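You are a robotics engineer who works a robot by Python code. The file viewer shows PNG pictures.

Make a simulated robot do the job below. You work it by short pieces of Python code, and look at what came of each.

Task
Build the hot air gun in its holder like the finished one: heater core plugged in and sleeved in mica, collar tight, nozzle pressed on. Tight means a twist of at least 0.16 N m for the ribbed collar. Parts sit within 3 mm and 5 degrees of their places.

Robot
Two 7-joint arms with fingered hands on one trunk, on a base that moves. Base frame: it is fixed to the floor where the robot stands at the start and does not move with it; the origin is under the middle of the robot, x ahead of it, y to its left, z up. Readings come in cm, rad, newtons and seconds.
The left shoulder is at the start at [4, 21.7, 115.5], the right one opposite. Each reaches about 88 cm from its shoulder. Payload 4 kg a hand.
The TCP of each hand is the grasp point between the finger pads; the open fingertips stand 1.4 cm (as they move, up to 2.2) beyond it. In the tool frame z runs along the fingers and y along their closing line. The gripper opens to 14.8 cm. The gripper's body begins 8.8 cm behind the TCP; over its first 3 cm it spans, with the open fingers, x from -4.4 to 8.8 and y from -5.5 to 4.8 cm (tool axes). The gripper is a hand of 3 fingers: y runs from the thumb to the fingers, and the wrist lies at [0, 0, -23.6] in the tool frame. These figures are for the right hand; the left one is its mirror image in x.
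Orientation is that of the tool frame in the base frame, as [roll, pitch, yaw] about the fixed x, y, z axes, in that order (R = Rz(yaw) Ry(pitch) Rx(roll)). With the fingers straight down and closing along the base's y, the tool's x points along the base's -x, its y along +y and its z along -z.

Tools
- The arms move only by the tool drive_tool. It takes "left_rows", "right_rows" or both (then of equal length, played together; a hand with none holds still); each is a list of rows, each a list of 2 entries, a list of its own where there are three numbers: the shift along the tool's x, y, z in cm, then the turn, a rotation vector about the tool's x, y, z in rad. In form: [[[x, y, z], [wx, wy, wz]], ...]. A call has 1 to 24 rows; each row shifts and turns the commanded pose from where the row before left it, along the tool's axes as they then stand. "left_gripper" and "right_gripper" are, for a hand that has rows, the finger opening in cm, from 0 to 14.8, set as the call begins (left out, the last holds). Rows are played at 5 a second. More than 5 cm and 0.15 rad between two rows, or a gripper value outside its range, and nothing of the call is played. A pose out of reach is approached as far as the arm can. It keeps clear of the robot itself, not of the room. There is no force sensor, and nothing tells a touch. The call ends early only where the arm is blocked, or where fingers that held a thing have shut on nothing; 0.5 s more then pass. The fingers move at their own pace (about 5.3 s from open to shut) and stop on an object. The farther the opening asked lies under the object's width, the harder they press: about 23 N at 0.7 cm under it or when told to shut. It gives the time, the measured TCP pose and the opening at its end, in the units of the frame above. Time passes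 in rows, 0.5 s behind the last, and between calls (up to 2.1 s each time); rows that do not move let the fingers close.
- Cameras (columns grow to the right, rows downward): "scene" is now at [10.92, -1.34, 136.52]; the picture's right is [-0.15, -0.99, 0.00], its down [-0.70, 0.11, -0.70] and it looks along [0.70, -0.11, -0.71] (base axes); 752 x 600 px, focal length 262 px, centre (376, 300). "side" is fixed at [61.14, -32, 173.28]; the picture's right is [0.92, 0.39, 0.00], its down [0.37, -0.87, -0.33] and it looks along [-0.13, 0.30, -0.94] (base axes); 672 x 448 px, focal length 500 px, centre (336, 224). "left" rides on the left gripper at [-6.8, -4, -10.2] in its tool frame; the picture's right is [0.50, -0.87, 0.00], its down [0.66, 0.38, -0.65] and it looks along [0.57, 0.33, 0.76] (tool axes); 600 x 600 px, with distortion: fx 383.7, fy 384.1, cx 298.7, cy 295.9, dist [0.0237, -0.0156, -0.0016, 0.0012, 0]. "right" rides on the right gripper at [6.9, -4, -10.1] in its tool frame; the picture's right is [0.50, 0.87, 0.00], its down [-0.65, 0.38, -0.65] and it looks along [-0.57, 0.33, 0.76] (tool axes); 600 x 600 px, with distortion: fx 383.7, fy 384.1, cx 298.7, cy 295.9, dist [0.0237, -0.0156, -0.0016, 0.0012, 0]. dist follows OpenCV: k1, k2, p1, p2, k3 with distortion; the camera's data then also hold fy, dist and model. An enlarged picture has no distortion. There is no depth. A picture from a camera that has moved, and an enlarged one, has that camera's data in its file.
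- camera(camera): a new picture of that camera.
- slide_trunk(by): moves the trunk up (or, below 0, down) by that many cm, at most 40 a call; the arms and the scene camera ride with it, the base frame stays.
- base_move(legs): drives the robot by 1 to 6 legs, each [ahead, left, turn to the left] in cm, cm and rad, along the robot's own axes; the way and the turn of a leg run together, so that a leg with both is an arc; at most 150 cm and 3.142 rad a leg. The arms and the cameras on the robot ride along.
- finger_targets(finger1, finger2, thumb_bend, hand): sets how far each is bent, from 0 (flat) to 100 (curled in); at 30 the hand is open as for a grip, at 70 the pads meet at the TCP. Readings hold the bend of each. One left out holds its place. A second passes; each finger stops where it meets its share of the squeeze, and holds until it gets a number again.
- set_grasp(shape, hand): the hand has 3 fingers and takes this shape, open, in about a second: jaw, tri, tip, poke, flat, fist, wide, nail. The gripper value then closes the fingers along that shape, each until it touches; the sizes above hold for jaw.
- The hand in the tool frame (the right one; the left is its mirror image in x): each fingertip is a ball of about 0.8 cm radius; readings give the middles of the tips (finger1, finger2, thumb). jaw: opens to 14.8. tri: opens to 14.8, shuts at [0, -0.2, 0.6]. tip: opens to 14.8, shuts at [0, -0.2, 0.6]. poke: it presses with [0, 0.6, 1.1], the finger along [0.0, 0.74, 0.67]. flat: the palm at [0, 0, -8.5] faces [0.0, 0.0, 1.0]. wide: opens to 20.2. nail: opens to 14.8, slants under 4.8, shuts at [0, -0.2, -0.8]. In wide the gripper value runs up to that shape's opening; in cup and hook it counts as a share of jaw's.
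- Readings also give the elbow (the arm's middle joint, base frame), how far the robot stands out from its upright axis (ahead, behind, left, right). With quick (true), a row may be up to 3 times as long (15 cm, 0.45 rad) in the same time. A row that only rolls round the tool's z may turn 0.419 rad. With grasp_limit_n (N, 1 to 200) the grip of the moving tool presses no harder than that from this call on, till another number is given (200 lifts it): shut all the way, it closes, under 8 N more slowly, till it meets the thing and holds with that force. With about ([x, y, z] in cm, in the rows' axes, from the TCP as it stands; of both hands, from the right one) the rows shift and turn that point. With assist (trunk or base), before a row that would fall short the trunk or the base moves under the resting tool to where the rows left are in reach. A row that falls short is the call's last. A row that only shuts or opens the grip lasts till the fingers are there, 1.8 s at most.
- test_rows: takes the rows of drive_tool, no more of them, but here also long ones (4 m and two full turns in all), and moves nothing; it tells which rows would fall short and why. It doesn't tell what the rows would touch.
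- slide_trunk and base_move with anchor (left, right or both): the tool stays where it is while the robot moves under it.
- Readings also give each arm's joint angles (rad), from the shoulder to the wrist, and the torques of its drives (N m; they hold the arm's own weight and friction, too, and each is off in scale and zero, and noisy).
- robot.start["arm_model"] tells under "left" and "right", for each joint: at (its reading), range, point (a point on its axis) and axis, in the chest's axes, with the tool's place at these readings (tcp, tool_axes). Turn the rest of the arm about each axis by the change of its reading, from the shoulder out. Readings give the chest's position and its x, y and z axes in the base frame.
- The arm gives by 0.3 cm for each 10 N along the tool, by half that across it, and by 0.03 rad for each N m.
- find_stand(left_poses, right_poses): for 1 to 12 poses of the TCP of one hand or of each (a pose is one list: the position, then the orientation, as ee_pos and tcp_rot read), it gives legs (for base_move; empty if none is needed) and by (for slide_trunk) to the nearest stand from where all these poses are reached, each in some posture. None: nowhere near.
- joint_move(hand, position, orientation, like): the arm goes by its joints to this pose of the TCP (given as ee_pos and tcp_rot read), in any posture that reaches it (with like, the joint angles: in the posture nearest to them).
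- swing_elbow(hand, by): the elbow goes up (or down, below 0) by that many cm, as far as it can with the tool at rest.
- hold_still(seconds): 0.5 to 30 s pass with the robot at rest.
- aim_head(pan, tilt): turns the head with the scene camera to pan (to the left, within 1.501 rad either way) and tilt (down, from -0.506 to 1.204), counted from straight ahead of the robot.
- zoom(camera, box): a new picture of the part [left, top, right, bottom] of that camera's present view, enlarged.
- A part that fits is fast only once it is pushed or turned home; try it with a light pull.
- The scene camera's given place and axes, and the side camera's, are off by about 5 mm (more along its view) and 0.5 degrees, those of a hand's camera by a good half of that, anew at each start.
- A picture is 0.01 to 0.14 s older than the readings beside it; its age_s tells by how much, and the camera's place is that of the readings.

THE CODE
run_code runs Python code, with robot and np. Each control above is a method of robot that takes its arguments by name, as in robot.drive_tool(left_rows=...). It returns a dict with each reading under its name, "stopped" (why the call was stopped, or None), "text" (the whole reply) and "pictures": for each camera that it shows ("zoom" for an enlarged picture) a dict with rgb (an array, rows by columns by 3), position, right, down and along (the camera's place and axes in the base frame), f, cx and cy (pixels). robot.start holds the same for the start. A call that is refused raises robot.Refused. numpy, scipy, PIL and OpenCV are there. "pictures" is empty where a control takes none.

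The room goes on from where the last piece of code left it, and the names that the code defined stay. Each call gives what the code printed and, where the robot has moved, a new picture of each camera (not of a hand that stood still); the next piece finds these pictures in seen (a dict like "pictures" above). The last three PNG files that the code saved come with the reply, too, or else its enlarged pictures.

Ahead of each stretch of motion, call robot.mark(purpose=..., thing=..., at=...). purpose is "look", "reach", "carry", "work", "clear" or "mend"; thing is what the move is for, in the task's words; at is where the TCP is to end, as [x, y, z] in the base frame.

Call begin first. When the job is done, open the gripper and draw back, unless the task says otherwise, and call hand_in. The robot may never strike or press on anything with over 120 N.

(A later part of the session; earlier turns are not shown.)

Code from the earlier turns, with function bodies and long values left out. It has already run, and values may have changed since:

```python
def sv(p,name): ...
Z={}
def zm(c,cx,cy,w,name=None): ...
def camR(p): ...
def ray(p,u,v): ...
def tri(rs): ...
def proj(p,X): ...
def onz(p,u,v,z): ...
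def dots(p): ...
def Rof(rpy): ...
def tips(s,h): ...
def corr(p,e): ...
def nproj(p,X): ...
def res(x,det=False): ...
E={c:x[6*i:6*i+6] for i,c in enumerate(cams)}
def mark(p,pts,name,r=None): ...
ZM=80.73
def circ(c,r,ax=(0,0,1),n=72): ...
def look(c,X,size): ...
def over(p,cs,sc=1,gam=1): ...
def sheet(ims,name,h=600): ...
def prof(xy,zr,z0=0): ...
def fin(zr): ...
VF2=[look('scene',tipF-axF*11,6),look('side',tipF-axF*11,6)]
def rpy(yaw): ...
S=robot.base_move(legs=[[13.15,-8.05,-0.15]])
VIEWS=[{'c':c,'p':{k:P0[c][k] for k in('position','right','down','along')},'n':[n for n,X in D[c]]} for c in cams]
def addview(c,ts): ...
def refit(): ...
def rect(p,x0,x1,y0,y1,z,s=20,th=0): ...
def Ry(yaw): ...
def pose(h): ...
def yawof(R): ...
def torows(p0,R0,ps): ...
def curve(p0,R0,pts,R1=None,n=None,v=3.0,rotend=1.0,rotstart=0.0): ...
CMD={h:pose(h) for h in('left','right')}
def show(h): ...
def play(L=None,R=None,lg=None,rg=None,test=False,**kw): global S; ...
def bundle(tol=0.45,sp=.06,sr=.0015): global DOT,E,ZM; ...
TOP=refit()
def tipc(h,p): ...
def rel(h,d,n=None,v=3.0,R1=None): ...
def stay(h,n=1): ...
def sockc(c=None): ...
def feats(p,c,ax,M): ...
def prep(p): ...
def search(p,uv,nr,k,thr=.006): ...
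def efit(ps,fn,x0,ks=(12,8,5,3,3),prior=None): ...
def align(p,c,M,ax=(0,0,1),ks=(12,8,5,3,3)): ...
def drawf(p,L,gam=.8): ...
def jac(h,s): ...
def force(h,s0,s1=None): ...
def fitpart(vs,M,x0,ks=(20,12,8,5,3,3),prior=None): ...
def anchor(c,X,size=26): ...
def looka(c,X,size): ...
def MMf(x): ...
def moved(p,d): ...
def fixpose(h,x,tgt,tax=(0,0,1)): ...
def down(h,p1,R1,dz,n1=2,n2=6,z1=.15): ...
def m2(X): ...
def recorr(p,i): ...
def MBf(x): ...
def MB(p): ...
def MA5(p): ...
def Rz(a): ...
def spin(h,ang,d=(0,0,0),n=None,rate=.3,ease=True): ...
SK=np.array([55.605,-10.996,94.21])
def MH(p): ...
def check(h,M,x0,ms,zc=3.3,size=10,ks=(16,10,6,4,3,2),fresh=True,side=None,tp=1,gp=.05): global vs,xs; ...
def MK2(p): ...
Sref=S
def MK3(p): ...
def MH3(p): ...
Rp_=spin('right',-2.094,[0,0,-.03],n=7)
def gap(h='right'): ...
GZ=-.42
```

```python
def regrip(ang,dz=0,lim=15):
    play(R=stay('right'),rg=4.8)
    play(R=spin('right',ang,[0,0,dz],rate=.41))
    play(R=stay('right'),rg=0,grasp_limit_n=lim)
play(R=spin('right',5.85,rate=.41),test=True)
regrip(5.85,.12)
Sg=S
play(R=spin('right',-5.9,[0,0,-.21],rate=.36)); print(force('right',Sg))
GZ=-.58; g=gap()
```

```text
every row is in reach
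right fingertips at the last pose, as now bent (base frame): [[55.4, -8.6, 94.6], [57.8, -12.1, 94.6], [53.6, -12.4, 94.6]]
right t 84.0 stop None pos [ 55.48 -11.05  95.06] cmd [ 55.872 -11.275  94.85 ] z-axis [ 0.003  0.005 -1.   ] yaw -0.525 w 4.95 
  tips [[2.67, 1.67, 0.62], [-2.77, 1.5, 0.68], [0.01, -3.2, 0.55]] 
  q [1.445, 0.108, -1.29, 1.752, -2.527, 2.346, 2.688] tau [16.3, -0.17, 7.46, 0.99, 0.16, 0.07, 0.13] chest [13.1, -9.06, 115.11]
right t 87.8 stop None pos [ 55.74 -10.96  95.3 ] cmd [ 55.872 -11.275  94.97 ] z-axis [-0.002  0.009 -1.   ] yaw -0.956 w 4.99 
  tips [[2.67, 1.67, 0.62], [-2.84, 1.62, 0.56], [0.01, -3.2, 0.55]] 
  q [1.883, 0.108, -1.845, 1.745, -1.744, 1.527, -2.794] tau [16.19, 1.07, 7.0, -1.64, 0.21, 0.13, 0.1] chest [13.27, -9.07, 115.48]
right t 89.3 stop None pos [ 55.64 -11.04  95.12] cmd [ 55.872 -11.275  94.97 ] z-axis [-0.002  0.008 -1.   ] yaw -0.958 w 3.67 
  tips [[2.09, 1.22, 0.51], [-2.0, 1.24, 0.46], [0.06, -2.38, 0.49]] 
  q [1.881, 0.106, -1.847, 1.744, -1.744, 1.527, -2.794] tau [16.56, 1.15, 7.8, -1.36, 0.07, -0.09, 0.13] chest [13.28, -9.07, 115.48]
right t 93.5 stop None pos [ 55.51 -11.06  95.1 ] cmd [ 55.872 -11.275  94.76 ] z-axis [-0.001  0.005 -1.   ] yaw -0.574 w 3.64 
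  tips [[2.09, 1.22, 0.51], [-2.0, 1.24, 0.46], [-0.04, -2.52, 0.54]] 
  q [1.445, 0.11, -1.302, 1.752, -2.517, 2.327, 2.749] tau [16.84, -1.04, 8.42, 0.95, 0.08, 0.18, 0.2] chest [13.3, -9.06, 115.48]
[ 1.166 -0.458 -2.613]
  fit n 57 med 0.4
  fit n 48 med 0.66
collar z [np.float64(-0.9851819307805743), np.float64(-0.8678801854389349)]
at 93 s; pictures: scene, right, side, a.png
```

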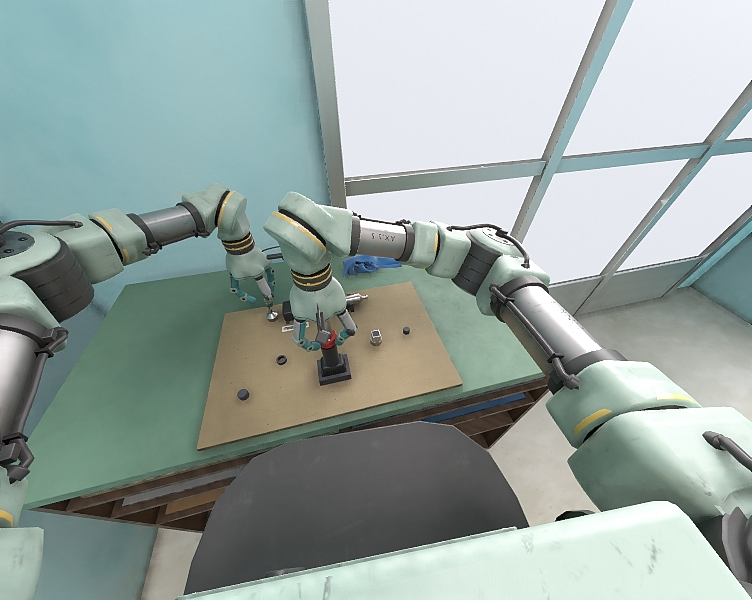

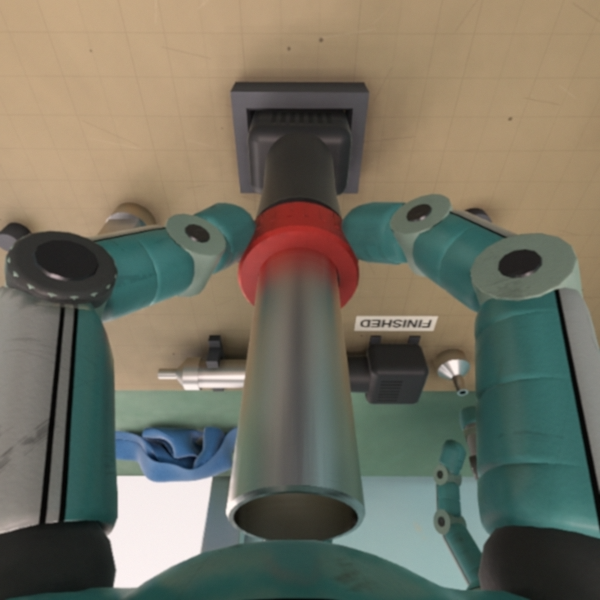

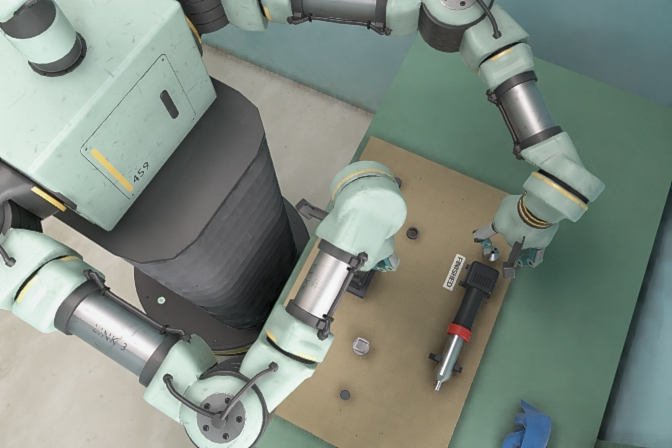

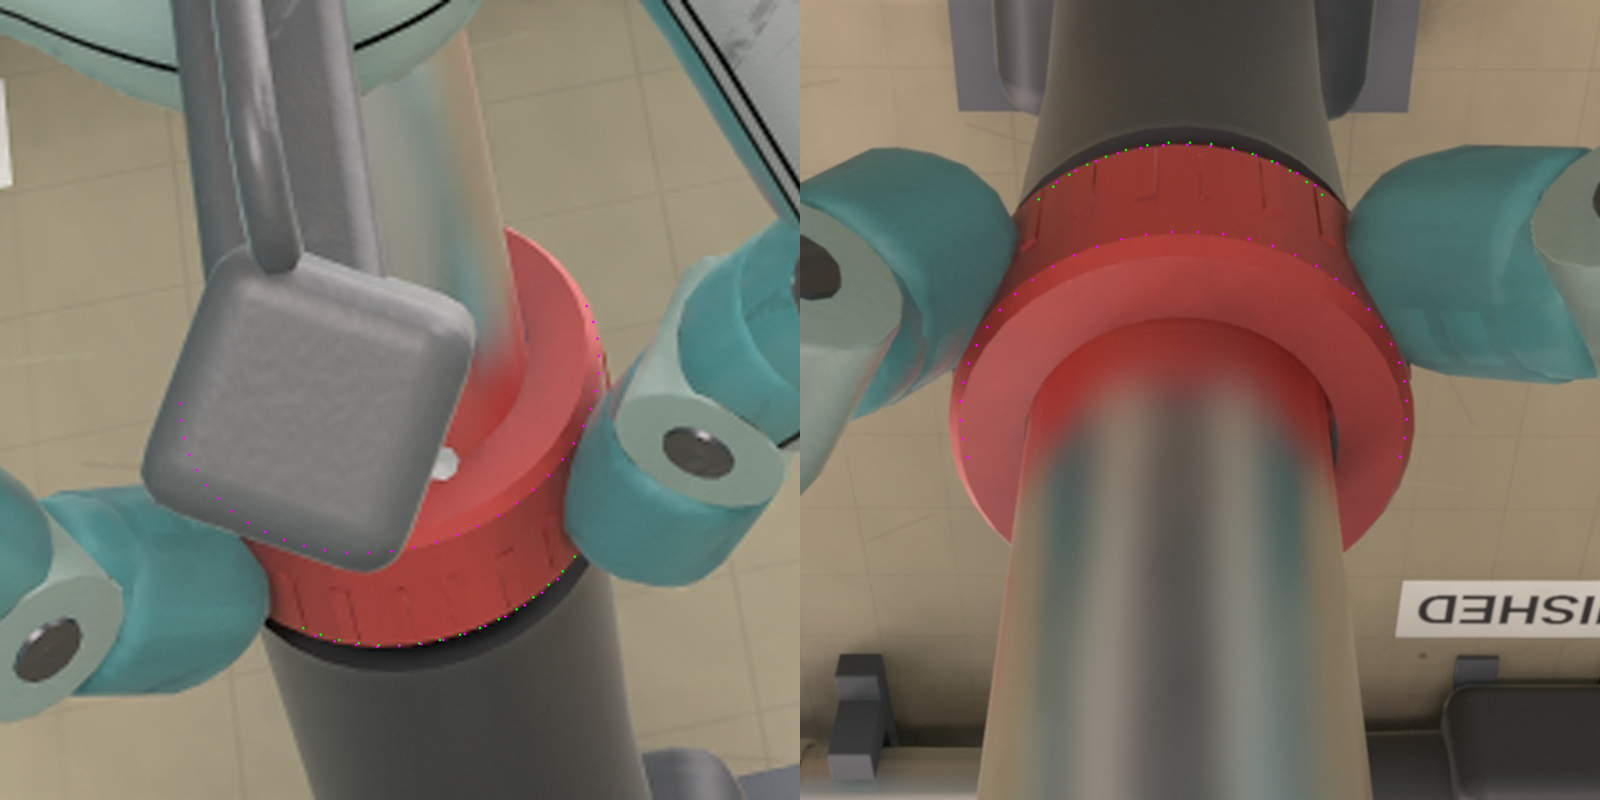

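```python
regrip(5.9,-.03)
Sg=S
def t7(): return S['right_joint torques'][6]
play(R=spin('right',-3.8,[0,0,-.15],rate=.36))
turned=3.8
while t7()<.29 and turned<5.85:
    play(R=spin('right',-.7,[0,0,-.025],n=3,ease=False)); turned+=.7
print(turned,force('right',Sg))
vs=[look(c,SK+[0,0,.5],7) for c in('scene','right')]
sheet([over(p,[]) for p in vs],'a.png',800)
```

```text
right t 94.9 stop None pos [ 55.49 -11.1   95.02] cmd [ 55.872 -11.275  94.76 ] z-axis [-0.001  0.005 -1.   ] yaw -0.572 w 4.91 
  tips [[2.72, 1.7, 0.51], [-2.66, 1.63, 0.56], [0.01, -3.18, 0.47]] 
  q [1.447, 0.108, -1.302, 1.752, -2.515, 2.328, 2.749] tau [16.12, -0.39, 7.54, 1.03, 0.12, 0.04, 0.13] chest [13.27, -9.06, 115.48]
right t 98.8 stop None pos [ 55.54 -11.08  95.02] cmd [ 55.872 -11.275  94.73 ] z-axis [-0.001  0.003 -1.   ] yaw -0.953 w 4.95 
  tips [[2.77, 1.69, 0.63], [-2.77, 1.58, 0.57], [0.01, -3.18, 0.47]] 
  q [1.888, 0.105, -1.854, 1.745, -1.737, 1.52, -2.794] tau [16.32, 1.08, 7.11, -1.5, 0.17, 0.01, 0.1] chest [13.27, -9.06, 115.46]
right t 100.0 stop None pos [ 55.69 -11.04  95.14] cmd [ 55.872 -11.275  94.73 ] z-axis [-0.004  0.002 -1.   ] yaw -0.956 w 3.69 
  tips [[2.15, 1.38, 0.51], [-2.07, 1.22, 0.52], [-0.01, -2.43, 0.58]] 
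  q [1.887, 0.103, -1.855, 1.745, -1.738, 1.52, -2.793] tau [16.09, 1.48, 7.77, -1.07, 0.1, -0.02, 0.18] chest [13.29, -9.06, 115.46]
right t 103.0 stop None pos [ 55.74 -11.15  94.87] cmd [ 55.872 -11.275  94.58 ] z-axis [-0.003  0.009 -1.   ] yaw 1.526 w 3.69 
  tips [[2.12, 1.35, 0.45], [-2.07, 1.22, 0.52], [-0.01, -2.43, 0.58]] 
  q [1.653, 0.141, -1.566, 1.752, -2.103, 1.901, 0.897] tau [15.84, 0.11, 7.64, -0.49, 0.05, 0.12, 0.21] chest [13.27, -9.05, 115.52]
right t 104.2 stop None pos [ 55.6  -10.85  94.8 ] cmd [ 55.872 -11.275  94.555] z-axis [ 0.001  0.006 -1.   ] yaw 0.826 w 3.69 
  tips [[2.06, 1.25, 0.48], [-2.07, 1.22, 0.52], [-0.01, -2.43, 0.58]] 
  q [1.557, 0.134, -1.475, 1.754, -2.257, 2.039, 1.532] tau [15.71, -0.49, 7.67, 0.31, 0.12, 0.19, 0.19] chest [13.18, -9.06, 116.28]
right t 105.4 stop None pos [ 55.61 -10.86  94.78] cmd [ 55.872 -11.275  94.53 ] z-axis [ 0.001  0.003 -1.   ] yaw 0.131 w 3.69 
  tips [[2.06, 1.25, 0.48], [-2.07, 1.22, 0.52], [-0.01, -2.43, 0.58]] 
  q [1.494, 0.124, -1.396, 1.751, -2.379, 2.168, 2.15] tau [16.27, -0.82, 7.94, 0.61, 0.13, 0.14, 0.18] chest [13.17, -9.06, 116.27]
right t 106.6 stop None pos [ 55.61 -10.86  94.76] cmd [ 55.872 -11.275  94.505] z-axis [ 0.  0. -1.] yaw -0.572 w 3.71 
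  tips [[2.06, 1.25, 0.48], [-2.07, 1.22, 0.52], [-0.01, -2.43, 0.58]] 
  q [1.428, 0.108, -1.314, 1.747, -2.524, 2.313, 2.752] tau [15.72, -1.14, 7.67, 1.06, -0.01, 0.03, 0.21] chest [13.17, -9.07, 116.27]
5.9 [ 0.514 -1.452 -0.062]
at 107 s; pictures: scene, side, a.png
```

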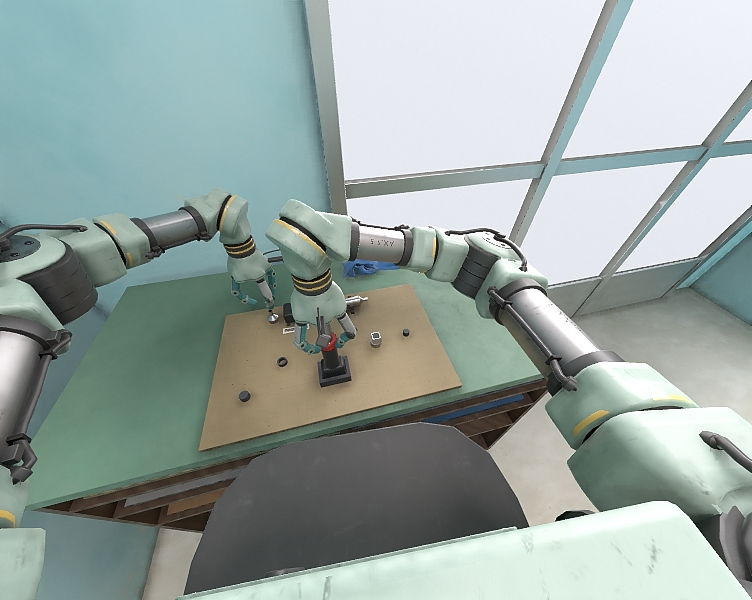

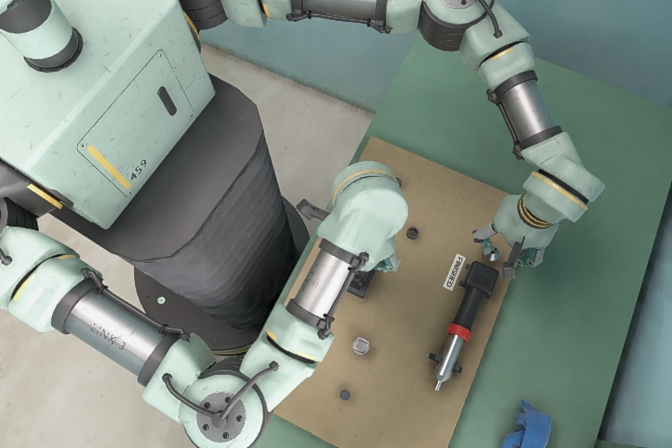

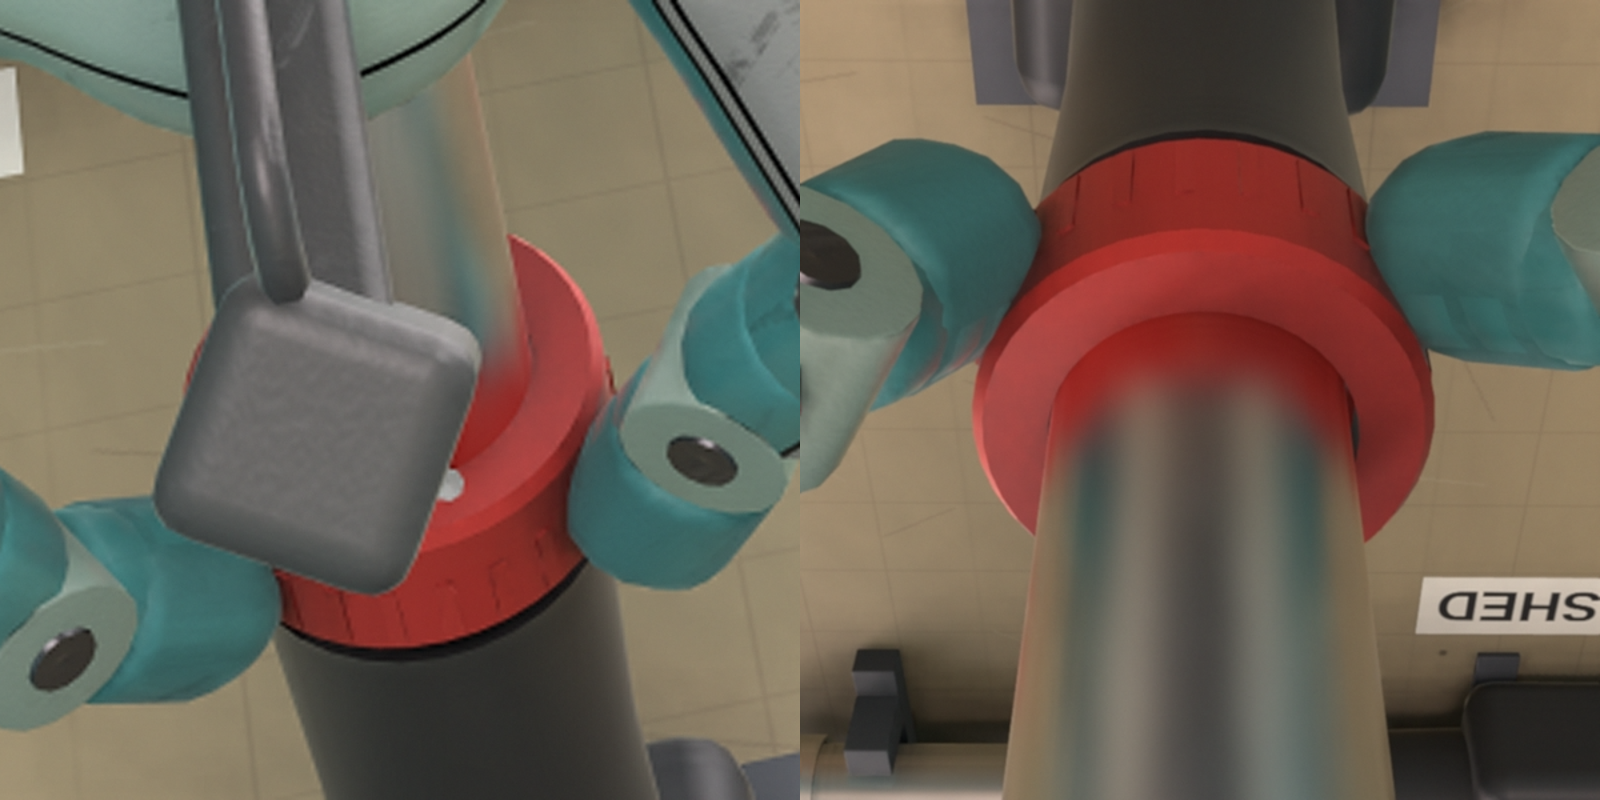

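```python
vf=[recorr(VF2[0],0),recorr(VF2[1],1)]
pa=corr(Z['s_fin'],E['scene']+VIEWS[0]['e']);pb=corr(Z['d_fin'],E['side'])
tipF,e=tri([ray(pa,708.5,266),ray(pb,394.5,381)]); axF=np.array([-.052,-1,0]);axF/=np.linalg.norm(axF)
def LF(p,x): return (tipF+[x[0],0,x[1]],axF,[('c',x[2],1.81,-75,75),('c',x[3],1.93,-70,70),('c',x[3]+1.5,1.93,-70,70)])
x_=efit(vf,lambda p,x:feats(p,*LF(p,x)),[0,0,-11.78,-11.47],ks=(8,5,3,2)); print(x_,'collar z on finished',-1.15+x_[3]-x_[2])
sheet([drawf(p,[LF(p,x_)],gam=.6) for p in vf],'b.png',800)
def gap(cs,GZ):
    out=[];ims=[]
    for c in cs:
        p=look(c,SK+[0,0,.5],7); M=[('c',1.5,1.93,-100,100),('c',0,1.93,-38,38)]
        align(p,SK+[0,0,GZ],M,ks=(20,12,8,4,2))
        x=efit([p],lambda p,x:feats(p,SK+[0,0,x[0]],[0,0,1],[('c',-1.15,1.81,-20,20)]),[0],ks=(3,2)); out.append(GZ-x[0])
        ims.append(drawf(p,[(SK+[0,0,x[0]],[0,0,1],MH3),(SK+[0,0,GZ],[0,0,1],M)]))
    sheet(ims,'a.png',800); print('collar z',out); return out
gap(['scene','right'],-.79)
```

```text
fit n 133 med 0.4
[ -0.022  -0.054 -11.863 -11.492] collar z on finished -0.779030074451935
  fit n 41 med 0.49
  shift scene [-3.668 -3.566]
  fit n 7 med 0.34
  fit n 37 med 0.51
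  shift right [5.277 7.591]
  fit n 7 med 0.34
collar z [np.float64(-0.7534804293166053), np.float64(-0.759500092716828)]
at 107 s; pictures: b.png, a.png
```

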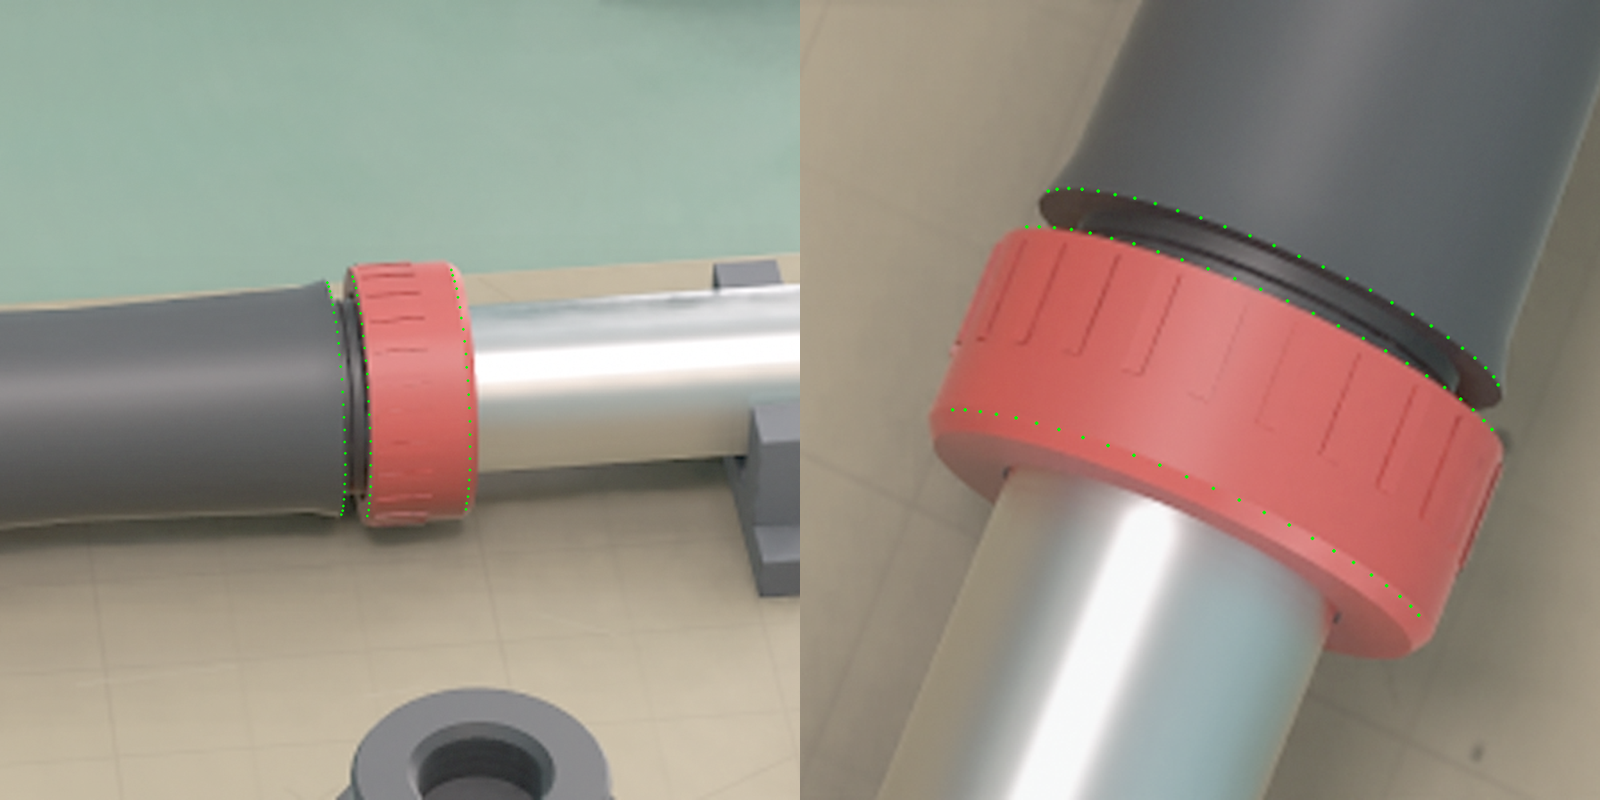

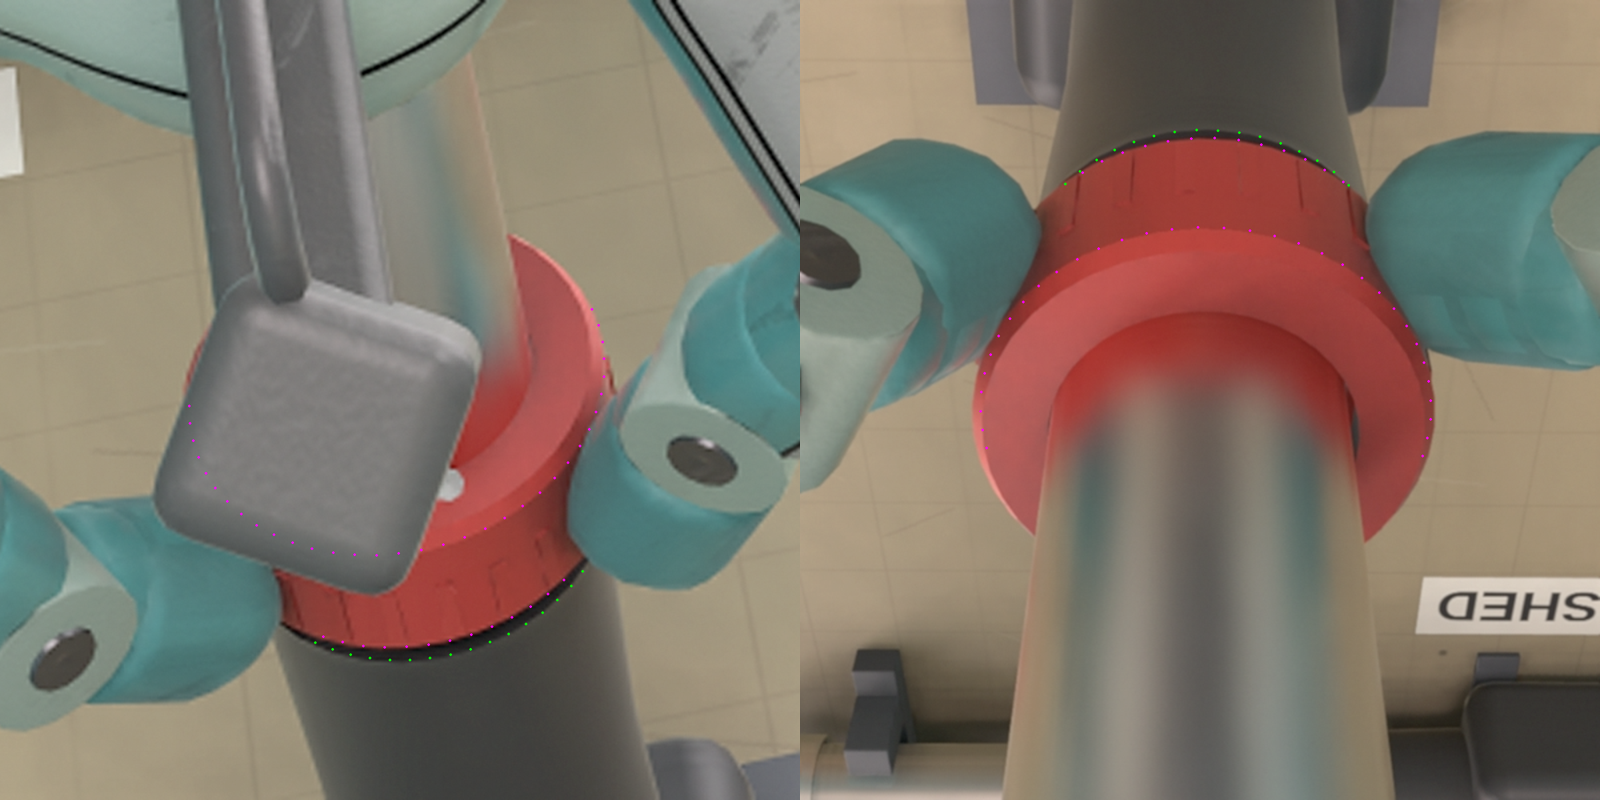

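```python
regrip(3.2,0,lim=18)
Sg=S
play(R=spin('right',-.7,[0,0,-.05],n=3,ease=False)); turned=.7; log=[(turned,t7())]
while t7()<.27 and turned<3.0:
    play(R=spin('right',-.3,[0,0,-.01],n=2,ease=False)); turned+=.3; log.append((turned,t7()))
print(log,force('right',Sg))
vs=[look(c,SK+[0,0,-4],14) for c in('scene','right')]
sheet([over(p,[]) for p in vs],'a.png',800)
```

```text
right t 107.9 stop None pos [ 55.62 -10.85  94.75] cmd [ 55.872 -11.275  94.505] z-axis [-0.001  0.002 -1.   ] yaw -0.572 w 4.83 
  tips [[2.7, 1.5, 0.58], [-2.7, 1.62, 0.63], [-0.01, -3.08, 0.48]] 
  q [1.428, 0.108, -1.314, 1.747, -2.525, 2.313, 2.752] tau [16.34, -0.7, 7.41, 1.2, 0.13, 0.02, 0.13] chest [13.18, -9.06, 116.27]
right t 110.3 stop None pos [ 55.63 -10.97  94.77] cmd [ 55.872 -11.275  94.505] z-axis [-0.     0.008 -1.   ] yaw 2.627 w 4.96 
  tips [[2.89, 1.6, 0.56], [-2.7, 1.62, 0.63], [-0.01, -3.08, 0.48]] 
  q [1.742, 0.134, -1.688, 1.752, -1.955, 1.733, -0.136] tau [16.27, 1.23, 7.86, -0.24, 0.11, -0.12, 0.09] chest [13.08, -8.99, 115.61]
right t 111.7 stop None pos [ 55.63 -10.99  94.73] cmd [ 55.872 -11.275  94.505] z-axis [-0.     0.008 -1.   ] yaw 2.625 w 3.75 
  tips [[2.02, 1.12, 0.5], [-2.13, 1.2, 0.55], [-0.02, -2.56, 0.54]] 
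  q [1.74, 0.134, -1.686, 1.752, -1.957, 1.733, -0.134] tau [16.76, 0.43, 8.21, -0.58, 0.0, -0.1, 0.13] chest [13.08, -8.99, 115.61]
right t 112.9 stop None pos [ 55.64 -11.01  94.74] cmd [ 55.872 -11.275  94.455] z-axis [-0.001  0.006 -1.   ] yaw 1.926 w 3.75 
  tips [[2.21, 1.21, 0.5], [-2.13, 1.2, 0.55], [-0.02, -2.56, 0.54]] 
  q [1.696, 0.138, -1.63, 1.754, -2.028, 1.812, 0.536] tau [16.57, 1.4, 8.59, -0.22, -0.1, 0.09, 0.19] chest [13.09, -8.98, 115.61]
right t 113.9 stop None pos [ 55.66 -10.95  94.73] cmd [ 55.872 -11.275  94.445] z-axis [-0.003  0.005 -1.   ] yaw 1.630 w 3.74 
  tips [[2.21, 1.21, 0.5], [-2.13, 1.2, 0.55], [-0.02, -2.56, 0.54]] 
  q [1.676, 0.136, -1.604, 1.749, -2.061, 1.852, 0.817] tau [16.85, 0.03, 8.73, -0.62, 0.05, 0.03, 0.21] chest [13.09, -8.98, 115.61]
right t 115.1 stop None pos [ 55.69 -10.99  94.59] cmd [ 55.872 -11.275  94.435] z-axis [-0.005  0.004 -1.   ] yaw 1.334 w 3.74 
  tips [[2.11, 1.02, 0.54], [-2.02, 1.2, 0.57], [0.04, -2.44, 0.46]] 
  q [1.651, 0.138, -1.576, 1.747, -2.096, 1.892, 1.093] tau [17.18, 1.42, 8.46, -0.07, 0.01, 0.11, 0.25] chest [13.09, -8.97, 115.61]
right t 116.1 stop None pos [ 55.71 -10.96  94.58] cmd [ 55.872 -11.275  94.425] z-axis [-0.007  0.007 -1.   ] yaw 1.040 w 3.75 
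  tips [[2.15, 1.07, 0.58], [-1.87, 1.32, 0.55], [0.04, -2.44, 0.46]] 
  q [1.641, 0.138, -1.538, 1.744, -2.126, 1.944, 1.361] tau [17.09, 0.28, 8.77, -0.37, -0.12, 0.22, 0.45] chest [13.1, -9.09, 114.82]
[(0.7, 0.19), (1.0, 0.21), (1.3, 0.25), (1.6, 0.45)] [ 0.014  1.733 -2.142]
at 116 s; pictures: scene, right, side, a.png
```

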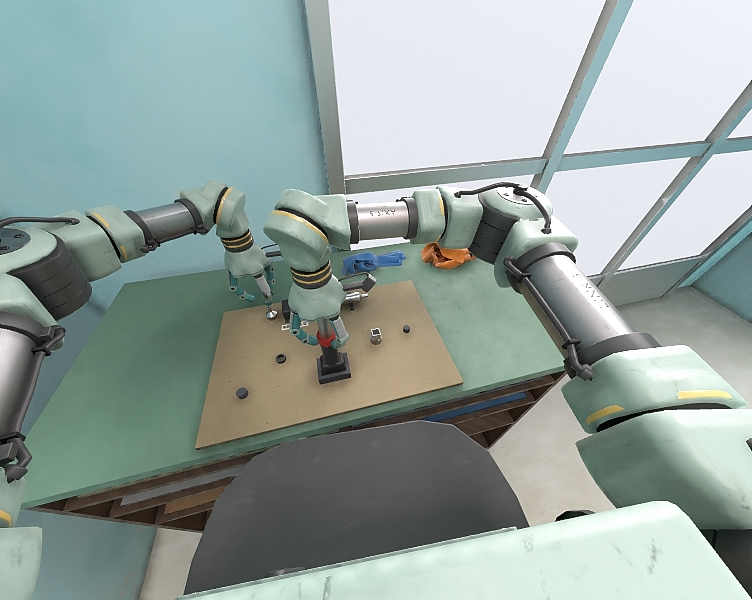

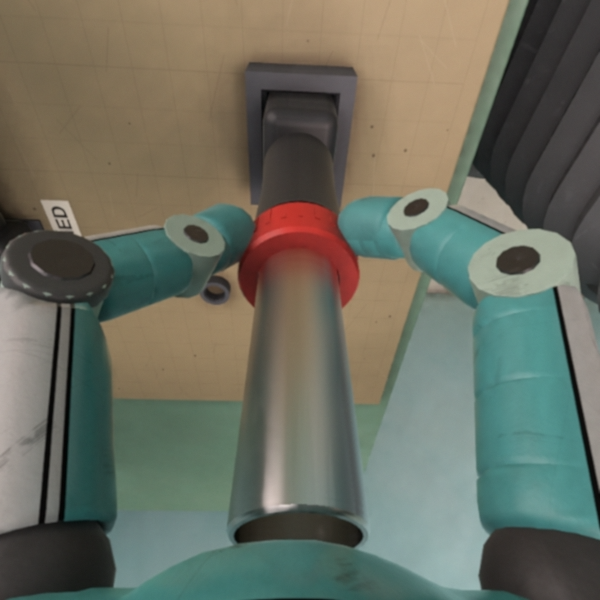

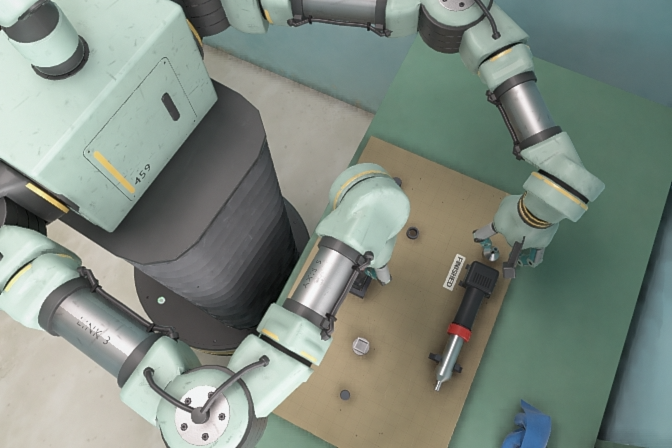

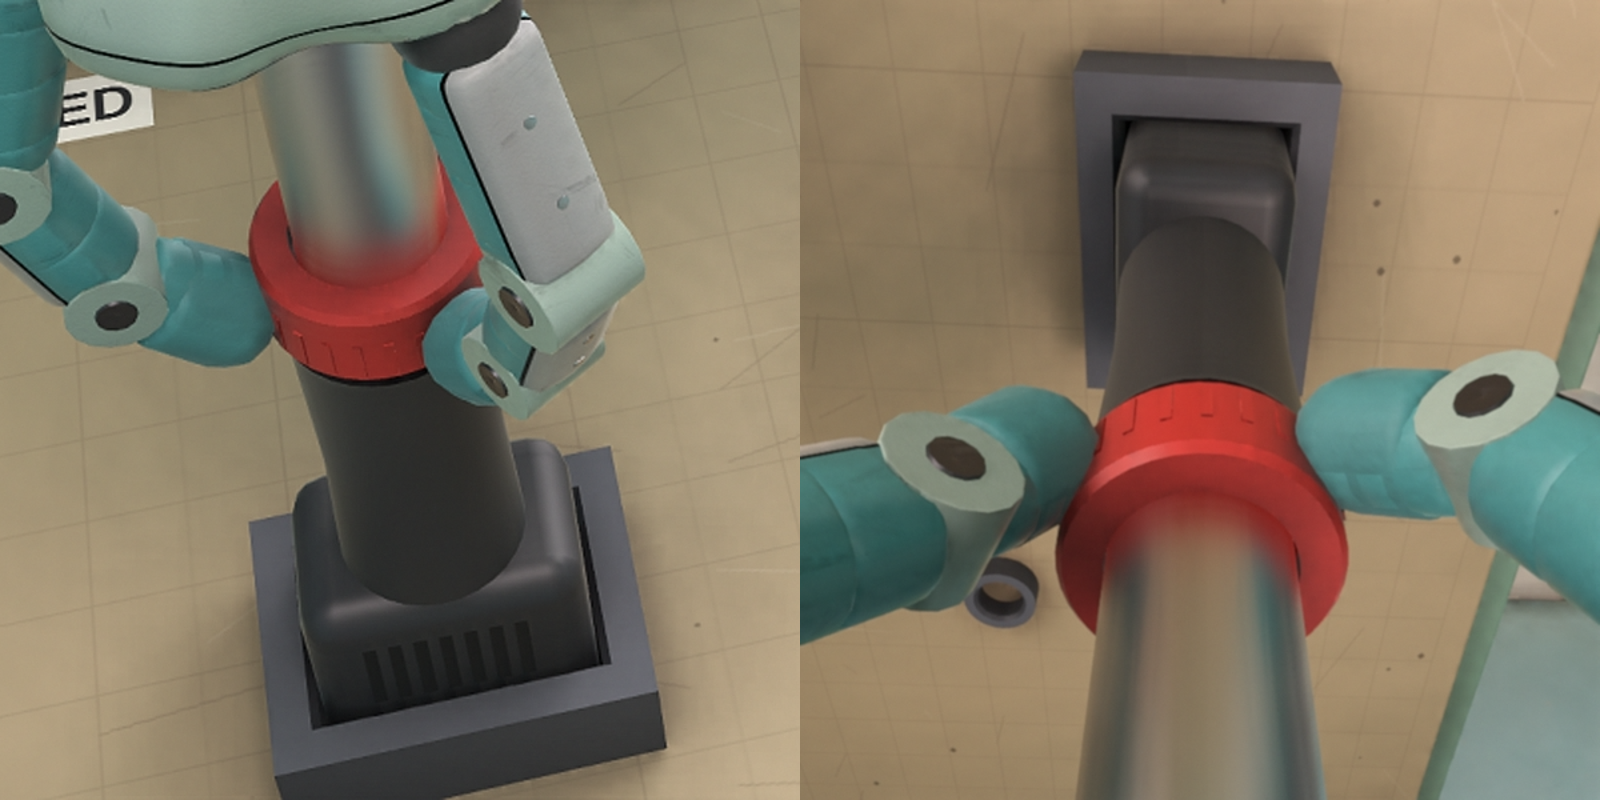

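```python
ts=[]
for i in range(2):
    S=robot.hold_still(seconds=.5); ts.append(t7())
print(ts); show('right'); show('left')
vn=[looka(c,[*TOP['noz'][:2],83],9) for c in('scene','left','side')]
MN=[('c',1.29,1.49,-120,120),('c',3.82,.45,-180,174),('s',2.4,3.6,.45)]
sheet([drawf(p,[(np.array([*TOP['noz'][:2],ZM]),[0,0,1],MN)]) for p in vn],'a.png',640)
```

```text
[0.37, 0.44]
right t 117.1 stop None pos [ 55.69 -10.97  94.58] cmd [ 55.872 -11.275  94.425] z-axis [-0.006  0.006 -1.   ] yaw 1.040 w 3.69 
  tips [[2.13, 1.03, 0.47], [-1.87, 1.32, 0.55], [0.04, -2.44, 0.46]] 
  q [1.641, 0.136, -1.539, 1.744, -2.126, 1.944, 1.36] tau [17.42, 0.72, 8.52, -0.62, -0.05, 0.07, 0.44] chest [13.09, -9.1, 114.83]
left t 117.1 stop None pos [77.17  2.51 89.73] cmd [77.401  2.321 89.5  ] z-axis [-0.005 -0.006 -1.   ] yaw -1.101 w 3.86 
  tips [[-2.44, 1.43, 0.59], [2.43, 1.32, 0.61], [-0.01, -2.83, 0.62]] 
  q [1.677, 0.456, -1.85, 1.126, -1.885, 1.676, -2.388] tau [26.44, -3.77, 8.34, 1.57, 0.1, -0.07, 0.21] chest [13.09, -9.1, 114.83]
  anchor scene 6 [-0.053  0.286] [0.053 0.04 ]
at 117 s; pictures: scene, side, a.png
```

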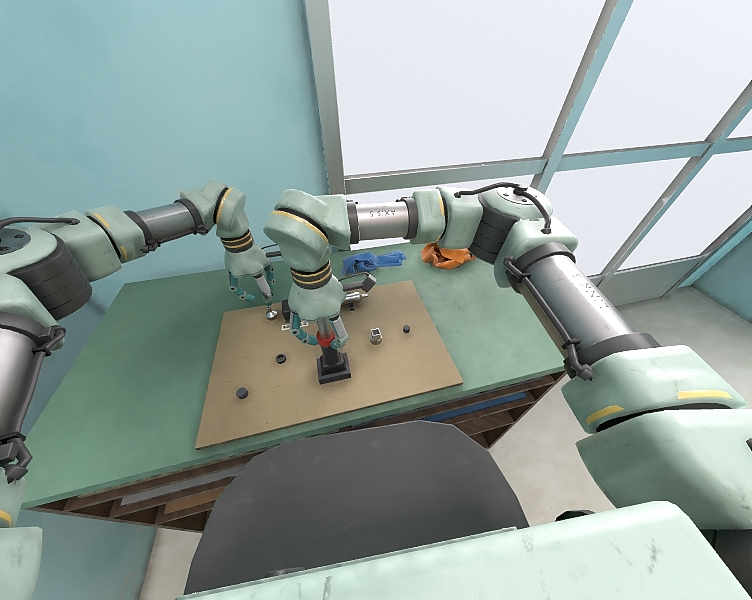

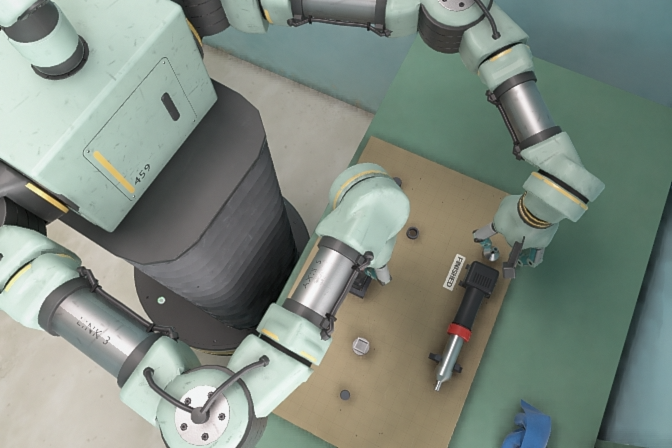

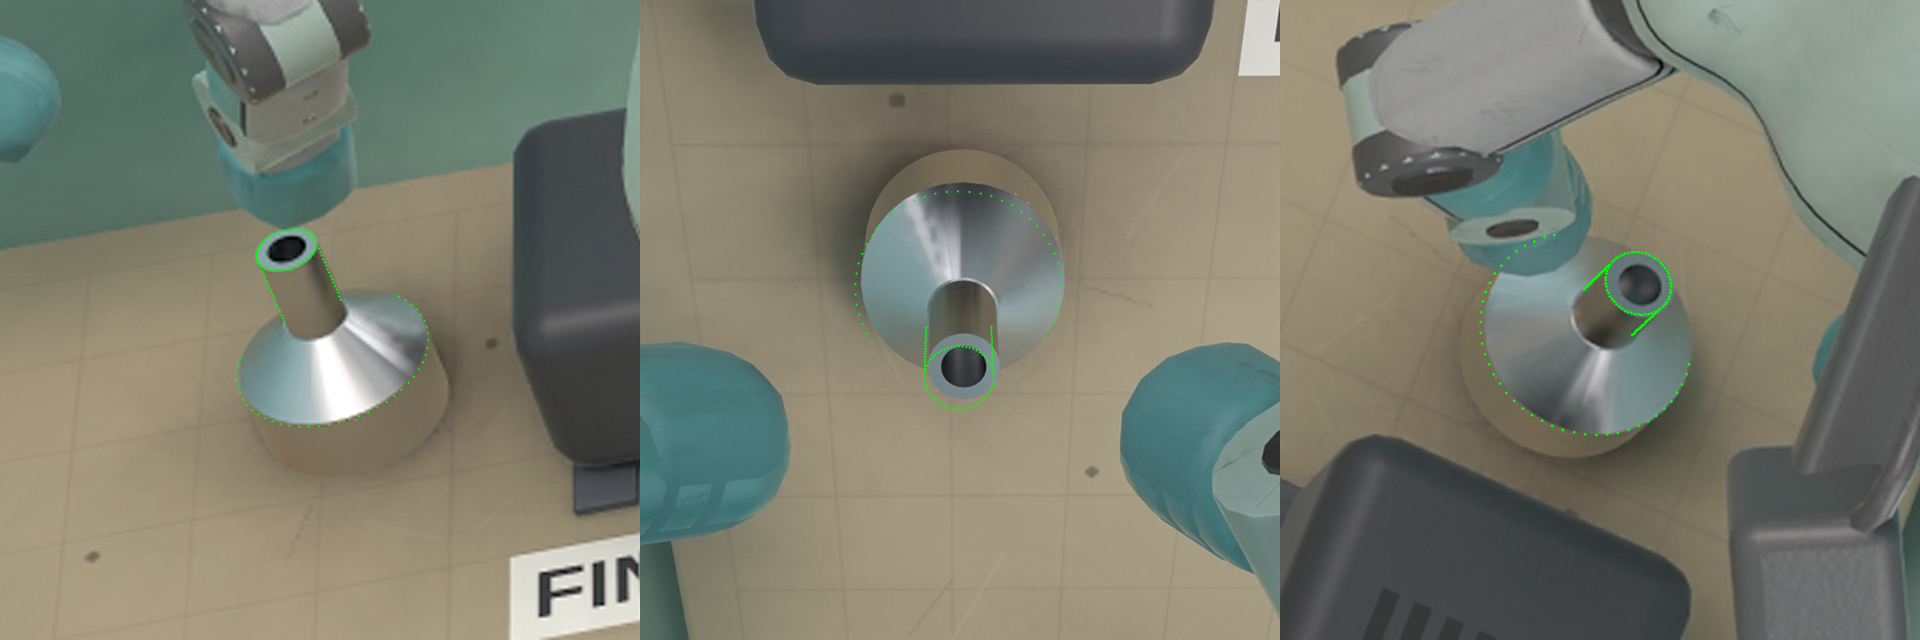

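```python
play(R=spin('right',-.1,n=2,ease=False)); print('tight',t7())
robot.mark(purpose='clear',thing='ribbed collar',at=[52,-34,107])
play(R=stay('right'),rg=5.2)
c0=CMD['right'][0]; Sref=S
Rp_=curve(*CMD['right'],[[*c0[:2],102],[*c0[:2],108],[*c0[:2],112],[54.5,-20,110],[52,-34,107]],n=18)
print(np.array([p[0] for p in Rp_[:10]]))
c1=CMD['left'][0]+[-.17,-.04,0]
Lp_=stay('left',8)+curve(*CMD['left'],[[*c1[:2],87],[*c1[:2],82.4]],n=10)
robot.mark(purpose='reach',thing='round nozzle',at=[77.18,2.47,82.5])
play(L=Lp_,R=Rp_); print(force('left',Sref))
vn=[looka(c,[*TOP['noz'][:2],82.3],9) for c in('scene','left','side')]
sheet([over(p,prof(TOP['noz'],[(0,1.49),(1.29,1.49)],ZM)+tipc('left',p)) for p in vn],'a.png',640)
```

```text
right t 118.0 stop None pos [ 55.64 -10.95  94.58] cmd [ 55.872 -11.275  94.425] z-axis [-0.002  0.004 -1.   ] yaw 0.942 w 3.68 
  tips [[1.95, 1.28, 0.47], [-2.05, 1.12, 0.5], [0.02, -2.58, 0.52]] 
  q [1.635, 0.136, -1.531, 1.749, -2.143, 1.958, 1.456] tau [16.65, 0.24, 8.63, -0.59, 0.01, 0.34, 0.5] chest [13.11, -9.09, 114.83]
tight 0.5
right t 119.3 stop None pos [ 55.62 -10.99  94.7 ] cmd [ 55.872 -11.275  94.425] z-axis [-0.002  0.004 -1.   ] yaw 0.932 w 5.17 
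  tips [[2.92, 1.72, 0.63], [-3.01, 1.74, 0.62], [0.01, -3.36, 0.62]] 
  q [1.635, 0.134, -1.529, 1.747, -2.143, 1.962, 1.466] tau [16.26, 0.35, 7.79, 0.27, 0.09, 0.02, 0.13] chest [13.08, -9.09, 114.84]
[[ 55.872 -11.275  94.744]
 [ 55.872 -11.275  95.65 ]
 [ 55.872 -11.276  97.071]
 [ 55.871 -11.285  98.934]
 [ 55.863 -11.332 101.163]
 [ 55.834 -11.515 103.679]
 [ 55.735 -12.133 106.344]
 [ 55.451 -13.872 108.577]
 [ 54.996 -16.629 109.489]
 [ 54.507 -19.549 109.546]]
left t 124.3 stop None pos [77.01  2.34 82.72] cmd [77.231  2.281 82.4  ] z-axis [-0.    -0.005 -1.   ] yaw -1.100 w 4.05 
  tips [[-2.44, 1.43, 0.59], [2.43, 1.32, 0.61], [-0.01, -2.83, 0.62]] 
  q [1.552, 0.44, -1.847, 1.089, -1.908, 1.553, -2.344] tau [24.31, -2.21, 7.1, 1.74, 0.06, -0.12, 0.19] chest [12.96, -9.08, 114.77]
right t 124.3 stop None pos [ 51.6  -33.78 107.44] cmd [ 52. -34. 107.] z-axis [-0.001  0.006 -1.   ] yaw 0.932 w 5.17 
  tips [[2.92, 1.72, 0.63], [-3.01, 1.74, 0.62], [0.01, -3.36, 0.62]] 
  q [1.932, 0.733, -1.506, 1.969, -1.955, 2.162, 1.014] tau [13.46, -2.34, 7.07, -1.56, 0.07, 0.01, 0.15] chest [12.96, -9.08, 114.77]
[-0.107 -0.487  4.399]
  anchor scene 7 [-0.287 -0.013] [0.043 0.034]
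at 124 s; pictures: scene, right, left, side, a.png
```

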